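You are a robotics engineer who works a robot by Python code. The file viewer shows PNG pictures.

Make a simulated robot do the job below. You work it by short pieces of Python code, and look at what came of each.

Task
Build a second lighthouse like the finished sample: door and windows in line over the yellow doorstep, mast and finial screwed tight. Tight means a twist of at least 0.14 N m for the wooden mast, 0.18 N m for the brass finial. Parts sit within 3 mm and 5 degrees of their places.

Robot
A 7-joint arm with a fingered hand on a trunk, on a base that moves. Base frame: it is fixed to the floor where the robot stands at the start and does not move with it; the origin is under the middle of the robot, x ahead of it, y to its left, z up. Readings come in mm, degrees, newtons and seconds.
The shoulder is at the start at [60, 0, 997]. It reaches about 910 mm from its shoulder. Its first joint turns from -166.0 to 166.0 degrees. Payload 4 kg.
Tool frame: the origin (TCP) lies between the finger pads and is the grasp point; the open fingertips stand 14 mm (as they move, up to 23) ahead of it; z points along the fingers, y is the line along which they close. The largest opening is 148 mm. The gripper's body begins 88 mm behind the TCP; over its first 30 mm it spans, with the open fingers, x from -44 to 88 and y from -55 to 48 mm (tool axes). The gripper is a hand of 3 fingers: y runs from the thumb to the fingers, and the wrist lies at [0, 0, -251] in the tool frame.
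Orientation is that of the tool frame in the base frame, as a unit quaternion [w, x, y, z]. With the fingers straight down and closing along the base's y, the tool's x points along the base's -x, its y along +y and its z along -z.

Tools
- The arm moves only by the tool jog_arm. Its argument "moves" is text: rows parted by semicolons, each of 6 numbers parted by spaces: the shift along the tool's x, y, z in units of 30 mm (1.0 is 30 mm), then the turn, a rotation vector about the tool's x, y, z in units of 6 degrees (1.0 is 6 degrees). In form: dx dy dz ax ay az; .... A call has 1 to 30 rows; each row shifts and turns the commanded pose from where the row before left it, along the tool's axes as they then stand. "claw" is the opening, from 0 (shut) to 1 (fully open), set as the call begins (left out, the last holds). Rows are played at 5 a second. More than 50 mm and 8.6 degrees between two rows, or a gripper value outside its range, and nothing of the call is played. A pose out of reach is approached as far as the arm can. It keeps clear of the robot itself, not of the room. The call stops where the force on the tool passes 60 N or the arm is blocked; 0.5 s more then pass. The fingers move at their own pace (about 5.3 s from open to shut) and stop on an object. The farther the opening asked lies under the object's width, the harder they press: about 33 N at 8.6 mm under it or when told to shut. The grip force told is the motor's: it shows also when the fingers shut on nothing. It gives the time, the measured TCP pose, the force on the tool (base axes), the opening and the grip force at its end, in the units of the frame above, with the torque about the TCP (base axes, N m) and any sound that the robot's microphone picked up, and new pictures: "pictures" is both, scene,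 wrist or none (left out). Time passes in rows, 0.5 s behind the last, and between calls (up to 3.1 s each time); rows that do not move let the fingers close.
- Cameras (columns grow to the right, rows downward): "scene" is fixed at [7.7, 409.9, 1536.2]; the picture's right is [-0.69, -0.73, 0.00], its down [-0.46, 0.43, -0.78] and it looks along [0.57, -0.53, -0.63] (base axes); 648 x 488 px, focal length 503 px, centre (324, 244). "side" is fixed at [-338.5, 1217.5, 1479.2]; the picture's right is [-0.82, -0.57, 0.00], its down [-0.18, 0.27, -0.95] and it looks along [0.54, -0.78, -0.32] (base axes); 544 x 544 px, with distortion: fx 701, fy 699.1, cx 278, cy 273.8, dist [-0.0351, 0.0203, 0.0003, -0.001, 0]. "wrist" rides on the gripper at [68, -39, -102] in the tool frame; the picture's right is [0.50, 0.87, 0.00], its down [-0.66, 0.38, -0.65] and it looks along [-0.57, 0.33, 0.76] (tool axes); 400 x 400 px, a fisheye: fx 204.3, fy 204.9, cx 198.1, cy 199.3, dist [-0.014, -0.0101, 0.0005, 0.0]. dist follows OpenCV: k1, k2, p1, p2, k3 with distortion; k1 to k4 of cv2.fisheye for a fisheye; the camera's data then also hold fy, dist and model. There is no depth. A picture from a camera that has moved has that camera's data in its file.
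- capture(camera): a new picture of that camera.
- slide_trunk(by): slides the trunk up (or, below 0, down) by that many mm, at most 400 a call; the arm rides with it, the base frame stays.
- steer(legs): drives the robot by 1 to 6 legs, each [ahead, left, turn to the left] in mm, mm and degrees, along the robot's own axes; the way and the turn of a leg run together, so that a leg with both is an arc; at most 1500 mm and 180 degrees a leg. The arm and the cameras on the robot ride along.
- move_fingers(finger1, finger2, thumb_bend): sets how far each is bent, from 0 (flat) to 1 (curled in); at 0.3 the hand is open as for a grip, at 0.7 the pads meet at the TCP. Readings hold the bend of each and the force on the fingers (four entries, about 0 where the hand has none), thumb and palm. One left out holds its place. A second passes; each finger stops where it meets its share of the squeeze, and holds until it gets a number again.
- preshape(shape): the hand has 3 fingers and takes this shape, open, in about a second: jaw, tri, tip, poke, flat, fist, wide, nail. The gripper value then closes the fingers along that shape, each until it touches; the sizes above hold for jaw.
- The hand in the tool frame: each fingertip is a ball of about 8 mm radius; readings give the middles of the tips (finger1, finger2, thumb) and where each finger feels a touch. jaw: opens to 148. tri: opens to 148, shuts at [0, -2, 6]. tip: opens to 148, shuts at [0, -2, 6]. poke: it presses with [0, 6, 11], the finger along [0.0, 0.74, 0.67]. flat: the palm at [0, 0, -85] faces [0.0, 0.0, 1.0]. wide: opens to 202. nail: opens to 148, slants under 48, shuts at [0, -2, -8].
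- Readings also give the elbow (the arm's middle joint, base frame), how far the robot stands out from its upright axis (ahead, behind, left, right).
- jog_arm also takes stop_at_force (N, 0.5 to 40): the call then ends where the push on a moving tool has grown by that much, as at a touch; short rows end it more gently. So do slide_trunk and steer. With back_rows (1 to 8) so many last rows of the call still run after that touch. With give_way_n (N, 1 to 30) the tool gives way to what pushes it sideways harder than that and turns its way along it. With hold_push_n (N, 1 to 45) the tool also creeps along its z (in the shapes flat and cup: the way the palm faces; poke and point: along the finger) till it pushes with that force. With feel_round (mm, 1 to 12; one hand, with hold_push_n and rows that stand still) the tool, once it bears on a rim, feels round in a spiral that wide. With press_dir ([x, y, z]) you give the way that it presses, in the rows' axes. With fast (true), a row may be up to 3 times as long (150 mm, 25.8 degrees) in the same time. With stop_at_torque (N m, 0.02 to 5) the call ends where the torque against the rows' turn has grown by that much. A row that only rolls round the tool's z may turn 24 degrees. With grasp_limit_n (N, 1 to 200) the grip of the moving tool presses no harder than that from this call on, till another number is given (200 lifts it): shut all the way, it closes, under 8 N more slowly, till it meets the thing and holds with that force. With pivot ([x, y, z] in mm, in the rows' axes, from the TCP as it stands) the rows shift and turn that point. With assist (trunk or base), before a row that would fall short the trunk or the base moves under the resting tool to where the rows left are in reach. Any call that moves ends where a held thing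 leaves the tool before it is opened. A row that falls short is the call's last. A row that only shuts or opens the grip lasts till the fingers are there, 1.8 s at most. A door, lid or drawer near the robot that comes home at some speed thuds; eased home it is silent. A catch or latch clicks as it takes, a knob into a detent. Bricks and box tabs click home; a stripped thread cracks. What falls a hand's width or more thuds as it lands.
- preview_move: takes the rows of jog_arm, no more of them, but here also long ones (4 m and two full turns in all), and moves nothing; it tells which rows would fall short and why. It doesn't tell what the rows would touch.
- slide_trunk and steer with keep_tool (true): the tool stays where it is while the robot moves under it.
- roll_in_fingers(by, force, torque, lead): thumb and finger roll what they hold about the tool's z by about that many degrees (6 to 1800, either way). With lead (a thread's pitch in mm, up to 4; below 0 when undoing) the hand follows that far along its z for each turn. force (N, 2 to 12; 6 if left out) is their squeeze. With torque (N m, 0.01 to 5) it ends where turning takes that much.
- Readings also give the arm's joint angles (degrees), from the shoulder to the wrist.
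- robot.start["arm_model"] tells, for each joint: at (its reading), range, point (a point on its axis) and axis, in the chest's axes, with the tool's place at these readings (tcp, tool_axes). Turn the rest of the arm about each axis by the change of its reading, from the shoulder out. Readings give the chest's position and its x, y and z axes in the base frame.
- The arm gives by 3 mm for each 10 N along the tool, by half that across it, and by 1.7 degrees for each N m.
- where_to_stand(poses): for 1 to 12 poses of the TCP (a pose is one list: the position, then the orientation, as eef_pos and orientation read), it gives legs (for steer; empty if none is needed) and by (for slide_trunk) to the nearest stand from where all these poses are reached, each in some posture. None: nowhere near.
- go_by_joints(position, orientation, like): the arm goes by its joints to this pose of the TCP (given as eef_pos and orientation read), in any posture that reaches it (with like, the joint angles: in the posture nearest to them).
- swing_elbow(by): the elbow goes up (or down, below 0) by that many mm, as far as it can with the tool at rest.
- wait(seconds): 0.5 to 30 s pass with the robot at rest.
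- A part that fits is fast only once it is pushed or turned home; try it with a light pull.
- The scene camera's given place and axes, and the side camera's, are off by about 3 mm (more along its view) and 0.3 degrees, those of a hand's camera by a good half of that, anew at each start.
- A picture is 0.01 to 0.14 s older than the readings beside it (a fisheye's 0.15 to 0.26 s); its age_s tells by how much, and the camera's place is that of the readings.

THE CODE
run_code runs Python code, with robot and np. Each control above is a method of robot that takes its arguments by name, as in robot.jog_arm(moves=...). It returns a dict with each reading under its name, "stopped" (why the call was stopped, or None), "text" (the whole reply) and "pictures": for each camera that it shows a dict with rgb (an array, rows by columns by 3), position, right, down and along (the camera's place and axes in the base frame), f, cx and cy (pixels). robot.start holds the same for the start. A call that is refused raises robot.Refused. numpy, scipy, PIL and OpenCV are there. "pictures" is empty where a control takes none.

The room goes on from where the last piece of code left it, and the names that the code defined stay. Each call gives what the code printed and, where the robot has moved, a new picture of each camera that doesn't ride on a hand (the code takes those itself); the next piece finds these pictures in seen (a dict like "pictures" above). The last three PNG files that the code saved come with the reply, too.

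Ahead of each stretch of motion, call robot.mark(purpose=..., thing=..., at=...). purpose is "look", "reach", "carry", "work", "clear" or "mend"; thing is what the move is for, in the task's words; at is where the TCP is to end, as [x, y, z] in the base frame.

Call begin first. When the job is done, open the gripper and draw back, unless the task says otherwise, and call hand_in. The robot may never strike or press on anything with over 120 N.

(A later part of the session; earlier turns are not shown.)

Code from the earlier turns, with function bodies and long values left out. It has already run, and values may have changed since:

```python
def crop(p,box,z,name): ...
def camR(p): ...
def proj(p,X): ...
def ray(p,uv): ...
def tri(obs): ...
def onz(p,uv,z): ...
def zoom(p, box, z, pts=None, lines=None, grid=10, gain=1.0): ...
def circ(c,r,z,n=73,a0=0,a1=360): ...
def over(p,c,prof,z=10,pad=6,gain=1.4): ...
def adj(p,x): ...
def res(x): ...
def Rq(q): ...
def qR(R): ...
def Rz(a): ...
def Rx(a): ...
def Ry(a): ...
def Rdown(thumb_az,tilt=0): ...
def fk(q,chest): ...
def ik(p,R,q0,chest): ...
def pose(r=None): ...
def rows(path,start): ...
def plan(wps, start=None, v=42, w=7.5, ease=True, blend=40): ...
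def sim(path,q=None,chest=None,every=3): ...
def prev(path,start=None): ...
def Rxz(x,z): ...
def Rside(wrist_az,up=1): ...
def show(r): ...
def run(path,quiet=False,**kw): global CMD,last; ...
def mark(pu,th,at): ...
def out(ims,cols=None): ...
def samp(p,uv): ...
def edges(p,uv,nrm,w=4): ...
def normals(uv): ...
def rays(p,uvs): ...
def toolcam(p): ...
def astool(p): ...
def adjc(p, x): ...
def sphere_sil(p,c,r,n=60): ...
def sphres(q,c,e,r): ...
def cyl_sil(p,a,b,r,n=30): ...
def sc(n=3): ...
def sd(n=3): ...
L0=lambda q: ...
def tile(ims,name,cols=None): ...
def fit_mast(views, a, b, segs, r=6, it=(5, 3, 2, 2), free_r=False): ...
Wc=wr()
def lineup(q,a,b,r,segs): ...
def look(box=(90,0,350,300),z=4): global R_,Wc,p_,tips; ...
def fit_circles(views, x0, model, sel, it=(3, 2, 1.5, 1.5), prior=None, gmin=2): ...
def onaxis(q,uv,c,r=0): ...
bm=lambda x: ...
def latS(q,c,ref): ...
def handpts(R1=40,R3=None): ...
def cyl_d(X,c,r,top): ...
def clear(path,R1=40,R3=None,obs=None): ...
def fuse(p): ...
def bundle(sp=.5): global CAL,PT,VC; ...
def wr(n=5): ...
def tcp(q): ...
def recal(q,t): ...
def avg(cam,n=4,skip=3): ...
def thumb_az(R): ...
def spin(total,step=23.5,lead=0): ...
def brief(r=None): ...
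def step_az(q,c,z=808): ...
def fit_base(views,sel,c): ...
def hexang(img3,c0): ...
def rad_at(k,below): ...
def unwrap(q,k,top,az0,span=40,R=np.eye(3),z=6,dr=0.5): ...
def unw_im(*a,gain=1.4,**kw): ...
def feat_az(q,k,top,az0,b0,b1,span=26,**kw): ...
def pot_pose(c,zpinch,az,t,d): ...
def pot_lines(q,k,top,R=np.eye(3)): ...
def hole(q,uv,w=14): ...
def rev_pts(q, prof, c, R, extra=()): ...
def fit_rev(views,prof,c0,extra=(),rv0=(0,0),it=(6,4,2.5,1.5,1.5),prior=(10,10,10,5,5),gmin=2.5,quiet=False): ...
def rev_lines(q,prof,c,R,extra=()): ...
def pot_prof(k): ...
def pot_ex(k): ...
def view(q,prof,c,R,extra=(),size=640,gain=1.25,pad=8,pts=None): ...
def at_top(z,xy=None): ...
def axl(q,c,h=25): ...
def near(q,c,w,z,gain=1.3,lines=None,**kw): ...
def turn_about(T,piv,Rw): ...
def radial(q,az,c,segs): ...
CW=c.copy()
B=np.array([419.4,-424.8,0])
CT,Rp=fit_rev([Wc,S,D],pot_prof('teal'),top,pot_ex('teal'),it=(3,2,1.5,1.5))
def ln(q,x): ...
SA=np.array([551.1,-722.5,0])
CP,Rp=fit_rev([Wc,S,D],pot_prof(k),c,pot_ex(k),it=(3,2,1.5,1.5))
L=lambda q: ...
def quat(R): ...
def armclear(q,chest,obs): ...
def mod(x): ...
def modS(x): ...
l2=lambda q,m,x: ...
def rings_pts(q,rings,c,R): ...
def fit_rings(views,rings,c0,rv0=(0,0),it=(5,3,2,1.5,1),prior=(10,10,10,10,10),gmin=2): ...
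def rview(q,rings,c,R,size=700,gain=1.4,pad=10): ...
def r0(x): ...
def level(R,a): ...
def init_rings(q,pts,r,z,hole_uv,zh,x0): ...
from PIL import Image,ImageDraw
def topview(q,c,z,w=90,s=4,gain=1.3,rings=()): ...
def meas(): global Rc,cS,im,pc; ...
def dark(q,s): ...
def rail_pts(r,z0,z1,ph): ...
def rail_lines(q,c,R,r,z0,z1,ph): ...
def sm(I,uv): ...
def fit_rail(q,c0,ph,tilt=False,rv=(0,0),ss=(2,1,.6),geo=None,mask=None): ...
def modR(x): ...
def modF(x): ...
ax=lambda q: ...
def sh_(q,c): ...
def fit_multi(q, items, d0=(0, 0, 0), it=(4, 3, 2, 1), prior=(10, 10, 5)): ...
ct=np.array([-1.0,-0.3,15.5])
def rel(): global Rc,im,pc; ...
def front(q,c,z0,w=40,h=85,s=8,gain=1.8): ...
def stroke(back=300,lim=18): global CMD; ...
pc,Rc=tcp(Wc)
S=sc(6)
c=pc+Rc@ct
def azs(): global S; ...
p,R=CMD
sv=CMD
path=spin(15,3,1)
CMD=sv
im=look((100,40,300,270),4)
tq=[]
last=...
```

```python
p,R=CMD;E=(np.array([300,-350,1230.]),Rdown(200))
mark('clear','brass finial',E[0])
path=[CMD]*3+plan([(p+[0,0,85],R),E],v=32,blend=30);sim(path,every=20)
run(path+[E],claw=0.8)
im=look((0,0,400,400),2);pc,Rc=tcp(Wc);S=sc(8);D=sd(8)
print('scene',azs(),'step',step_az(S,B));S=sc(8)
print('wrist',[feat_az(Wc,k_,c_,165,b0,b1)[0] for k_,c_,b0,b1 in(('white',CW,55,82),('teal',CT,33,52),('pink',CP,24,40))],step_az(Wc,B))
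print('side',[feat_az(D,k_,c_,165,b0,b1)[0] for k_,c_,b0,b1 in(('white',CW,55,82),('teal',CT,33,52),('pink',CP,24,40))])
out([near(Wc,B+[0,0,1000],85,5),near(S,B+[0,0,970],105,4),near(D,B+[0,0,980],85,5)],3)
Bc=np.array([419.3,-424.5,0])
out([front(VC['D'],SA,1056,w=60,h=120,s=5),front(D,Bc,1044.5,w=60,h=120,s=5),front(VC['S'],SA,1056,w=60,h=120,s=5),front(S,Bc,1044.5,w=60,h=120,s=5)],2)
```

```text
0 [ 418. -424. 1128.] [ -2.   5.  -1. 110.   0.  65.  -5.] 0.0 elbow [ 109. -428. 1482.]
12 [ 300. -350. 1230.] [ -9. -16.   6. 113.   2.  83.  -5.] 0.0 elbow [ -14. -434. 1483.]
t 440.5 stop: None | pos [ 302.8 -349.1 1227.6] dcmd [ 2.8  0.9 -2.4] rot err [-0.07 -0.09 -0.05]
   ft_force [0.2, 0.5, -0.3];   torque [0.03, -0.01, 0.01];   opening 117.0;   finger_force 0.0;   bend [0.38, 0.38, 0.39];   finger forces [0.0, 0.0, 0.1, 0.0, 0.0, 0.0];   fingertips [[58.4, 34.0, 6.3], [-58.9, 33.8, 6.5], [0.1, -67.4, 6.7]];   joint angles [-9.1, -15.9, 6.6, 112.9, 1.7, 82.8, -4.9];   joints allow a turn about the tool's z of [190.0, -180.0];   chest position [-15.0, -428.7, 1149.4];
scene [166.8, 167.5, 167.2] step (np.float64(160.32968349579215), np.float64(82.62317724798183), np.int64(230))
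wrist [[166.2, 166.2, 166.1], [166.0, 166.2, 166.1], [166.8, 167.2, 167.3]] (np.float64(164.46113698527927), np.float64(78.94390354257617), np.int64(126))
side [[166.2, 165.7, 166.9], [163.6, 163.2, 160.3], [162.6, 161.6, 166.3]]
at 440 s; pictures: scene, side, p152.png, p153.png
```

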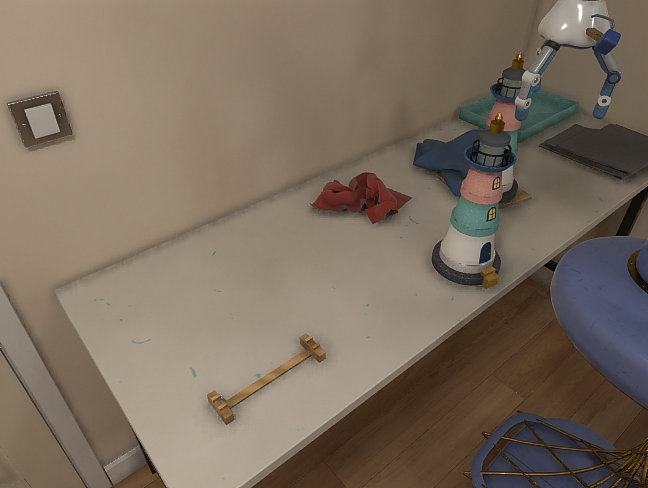

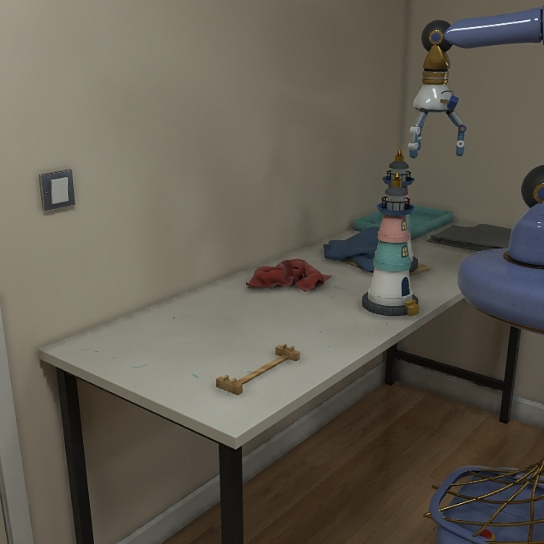

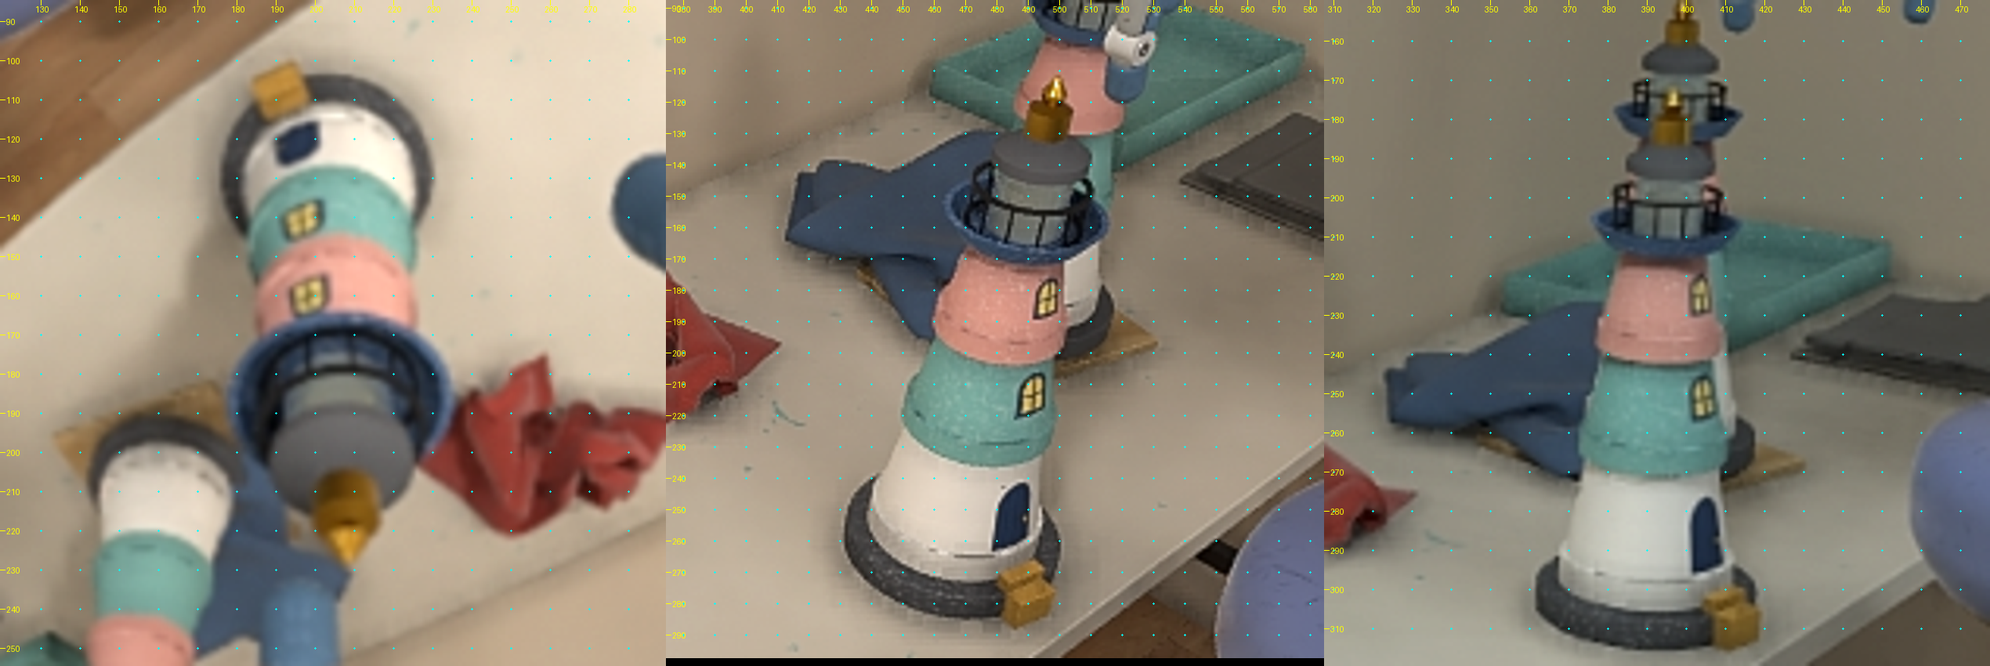

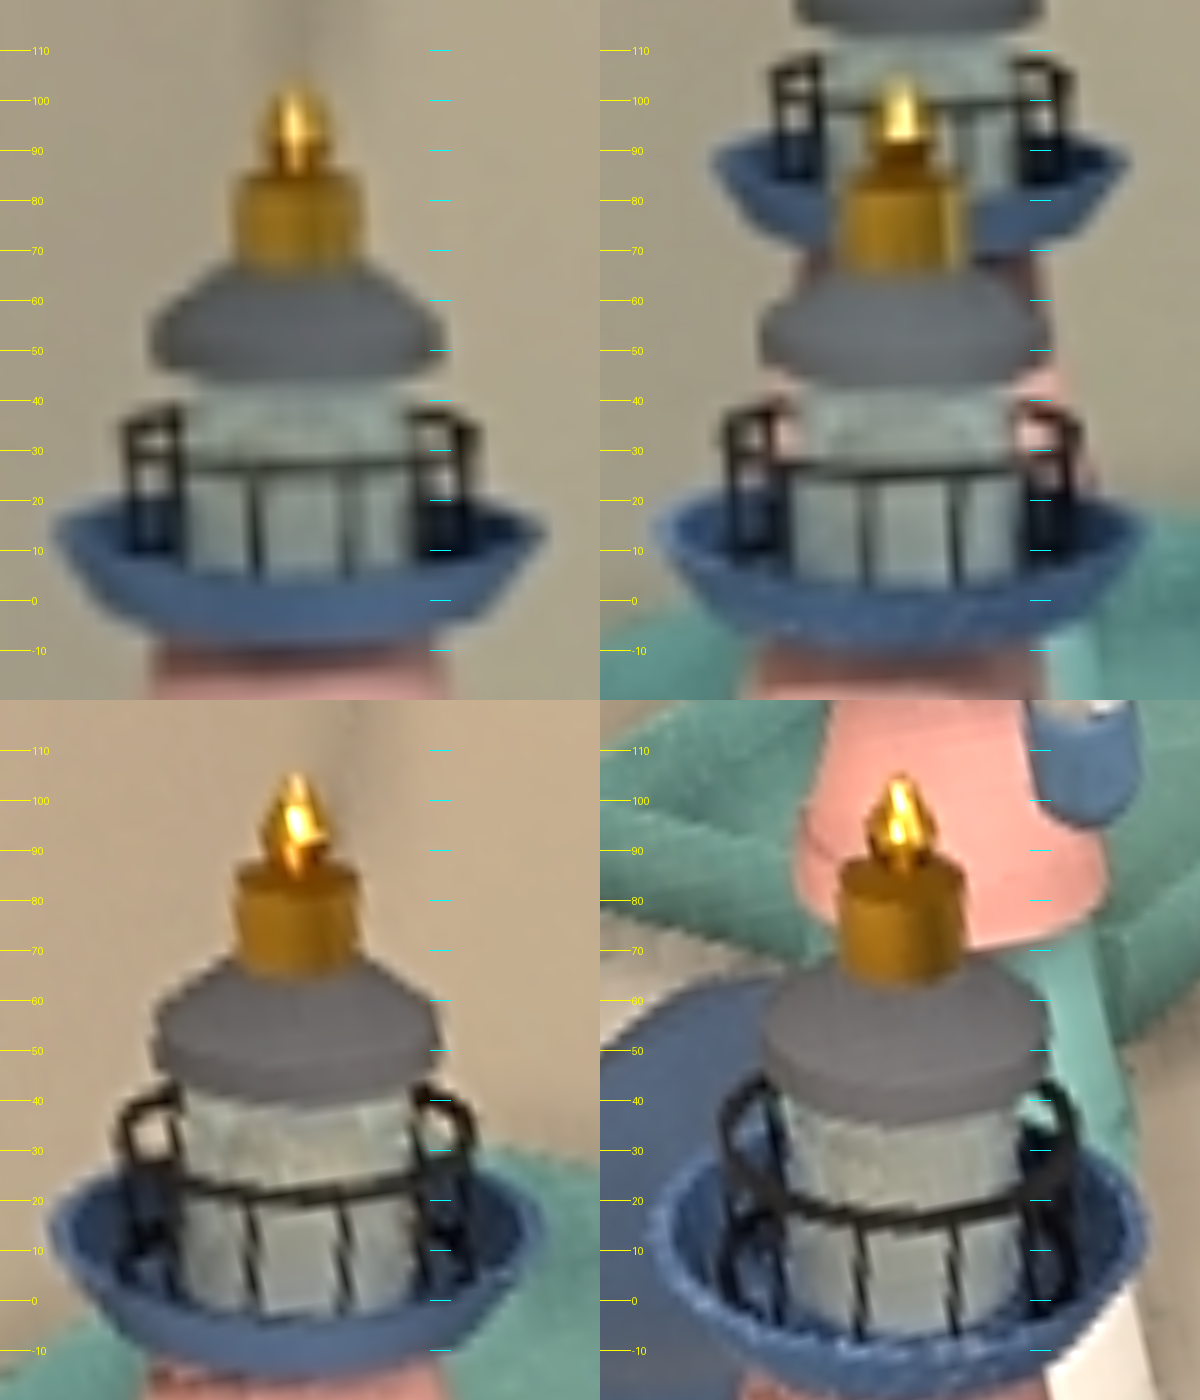

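```python
df=np.abs(S['rgb'].astype(int)-VC['S']['rgb'].astype(int)).max(2)
out([zoom(VC['S'],(0,0,648,488),1,grid=100),zoom(S,(0,0,648,488),1,grid=100),Image.fromarray(np.clip(df*4,0,255).astype(np.uint8)).convert('RGB')],3)
```

```text
at 440 s; pictures: p154.png
```

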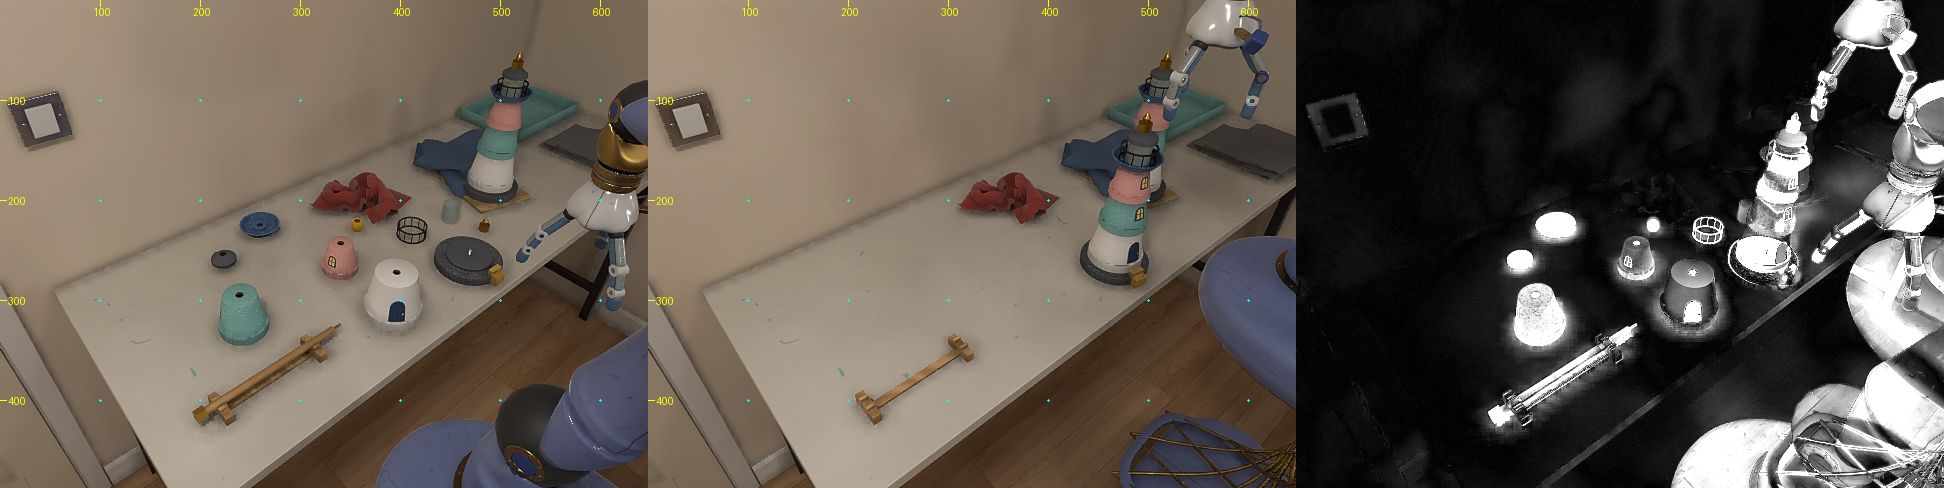

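Request:
hand_in()

```text
Handed in.
```

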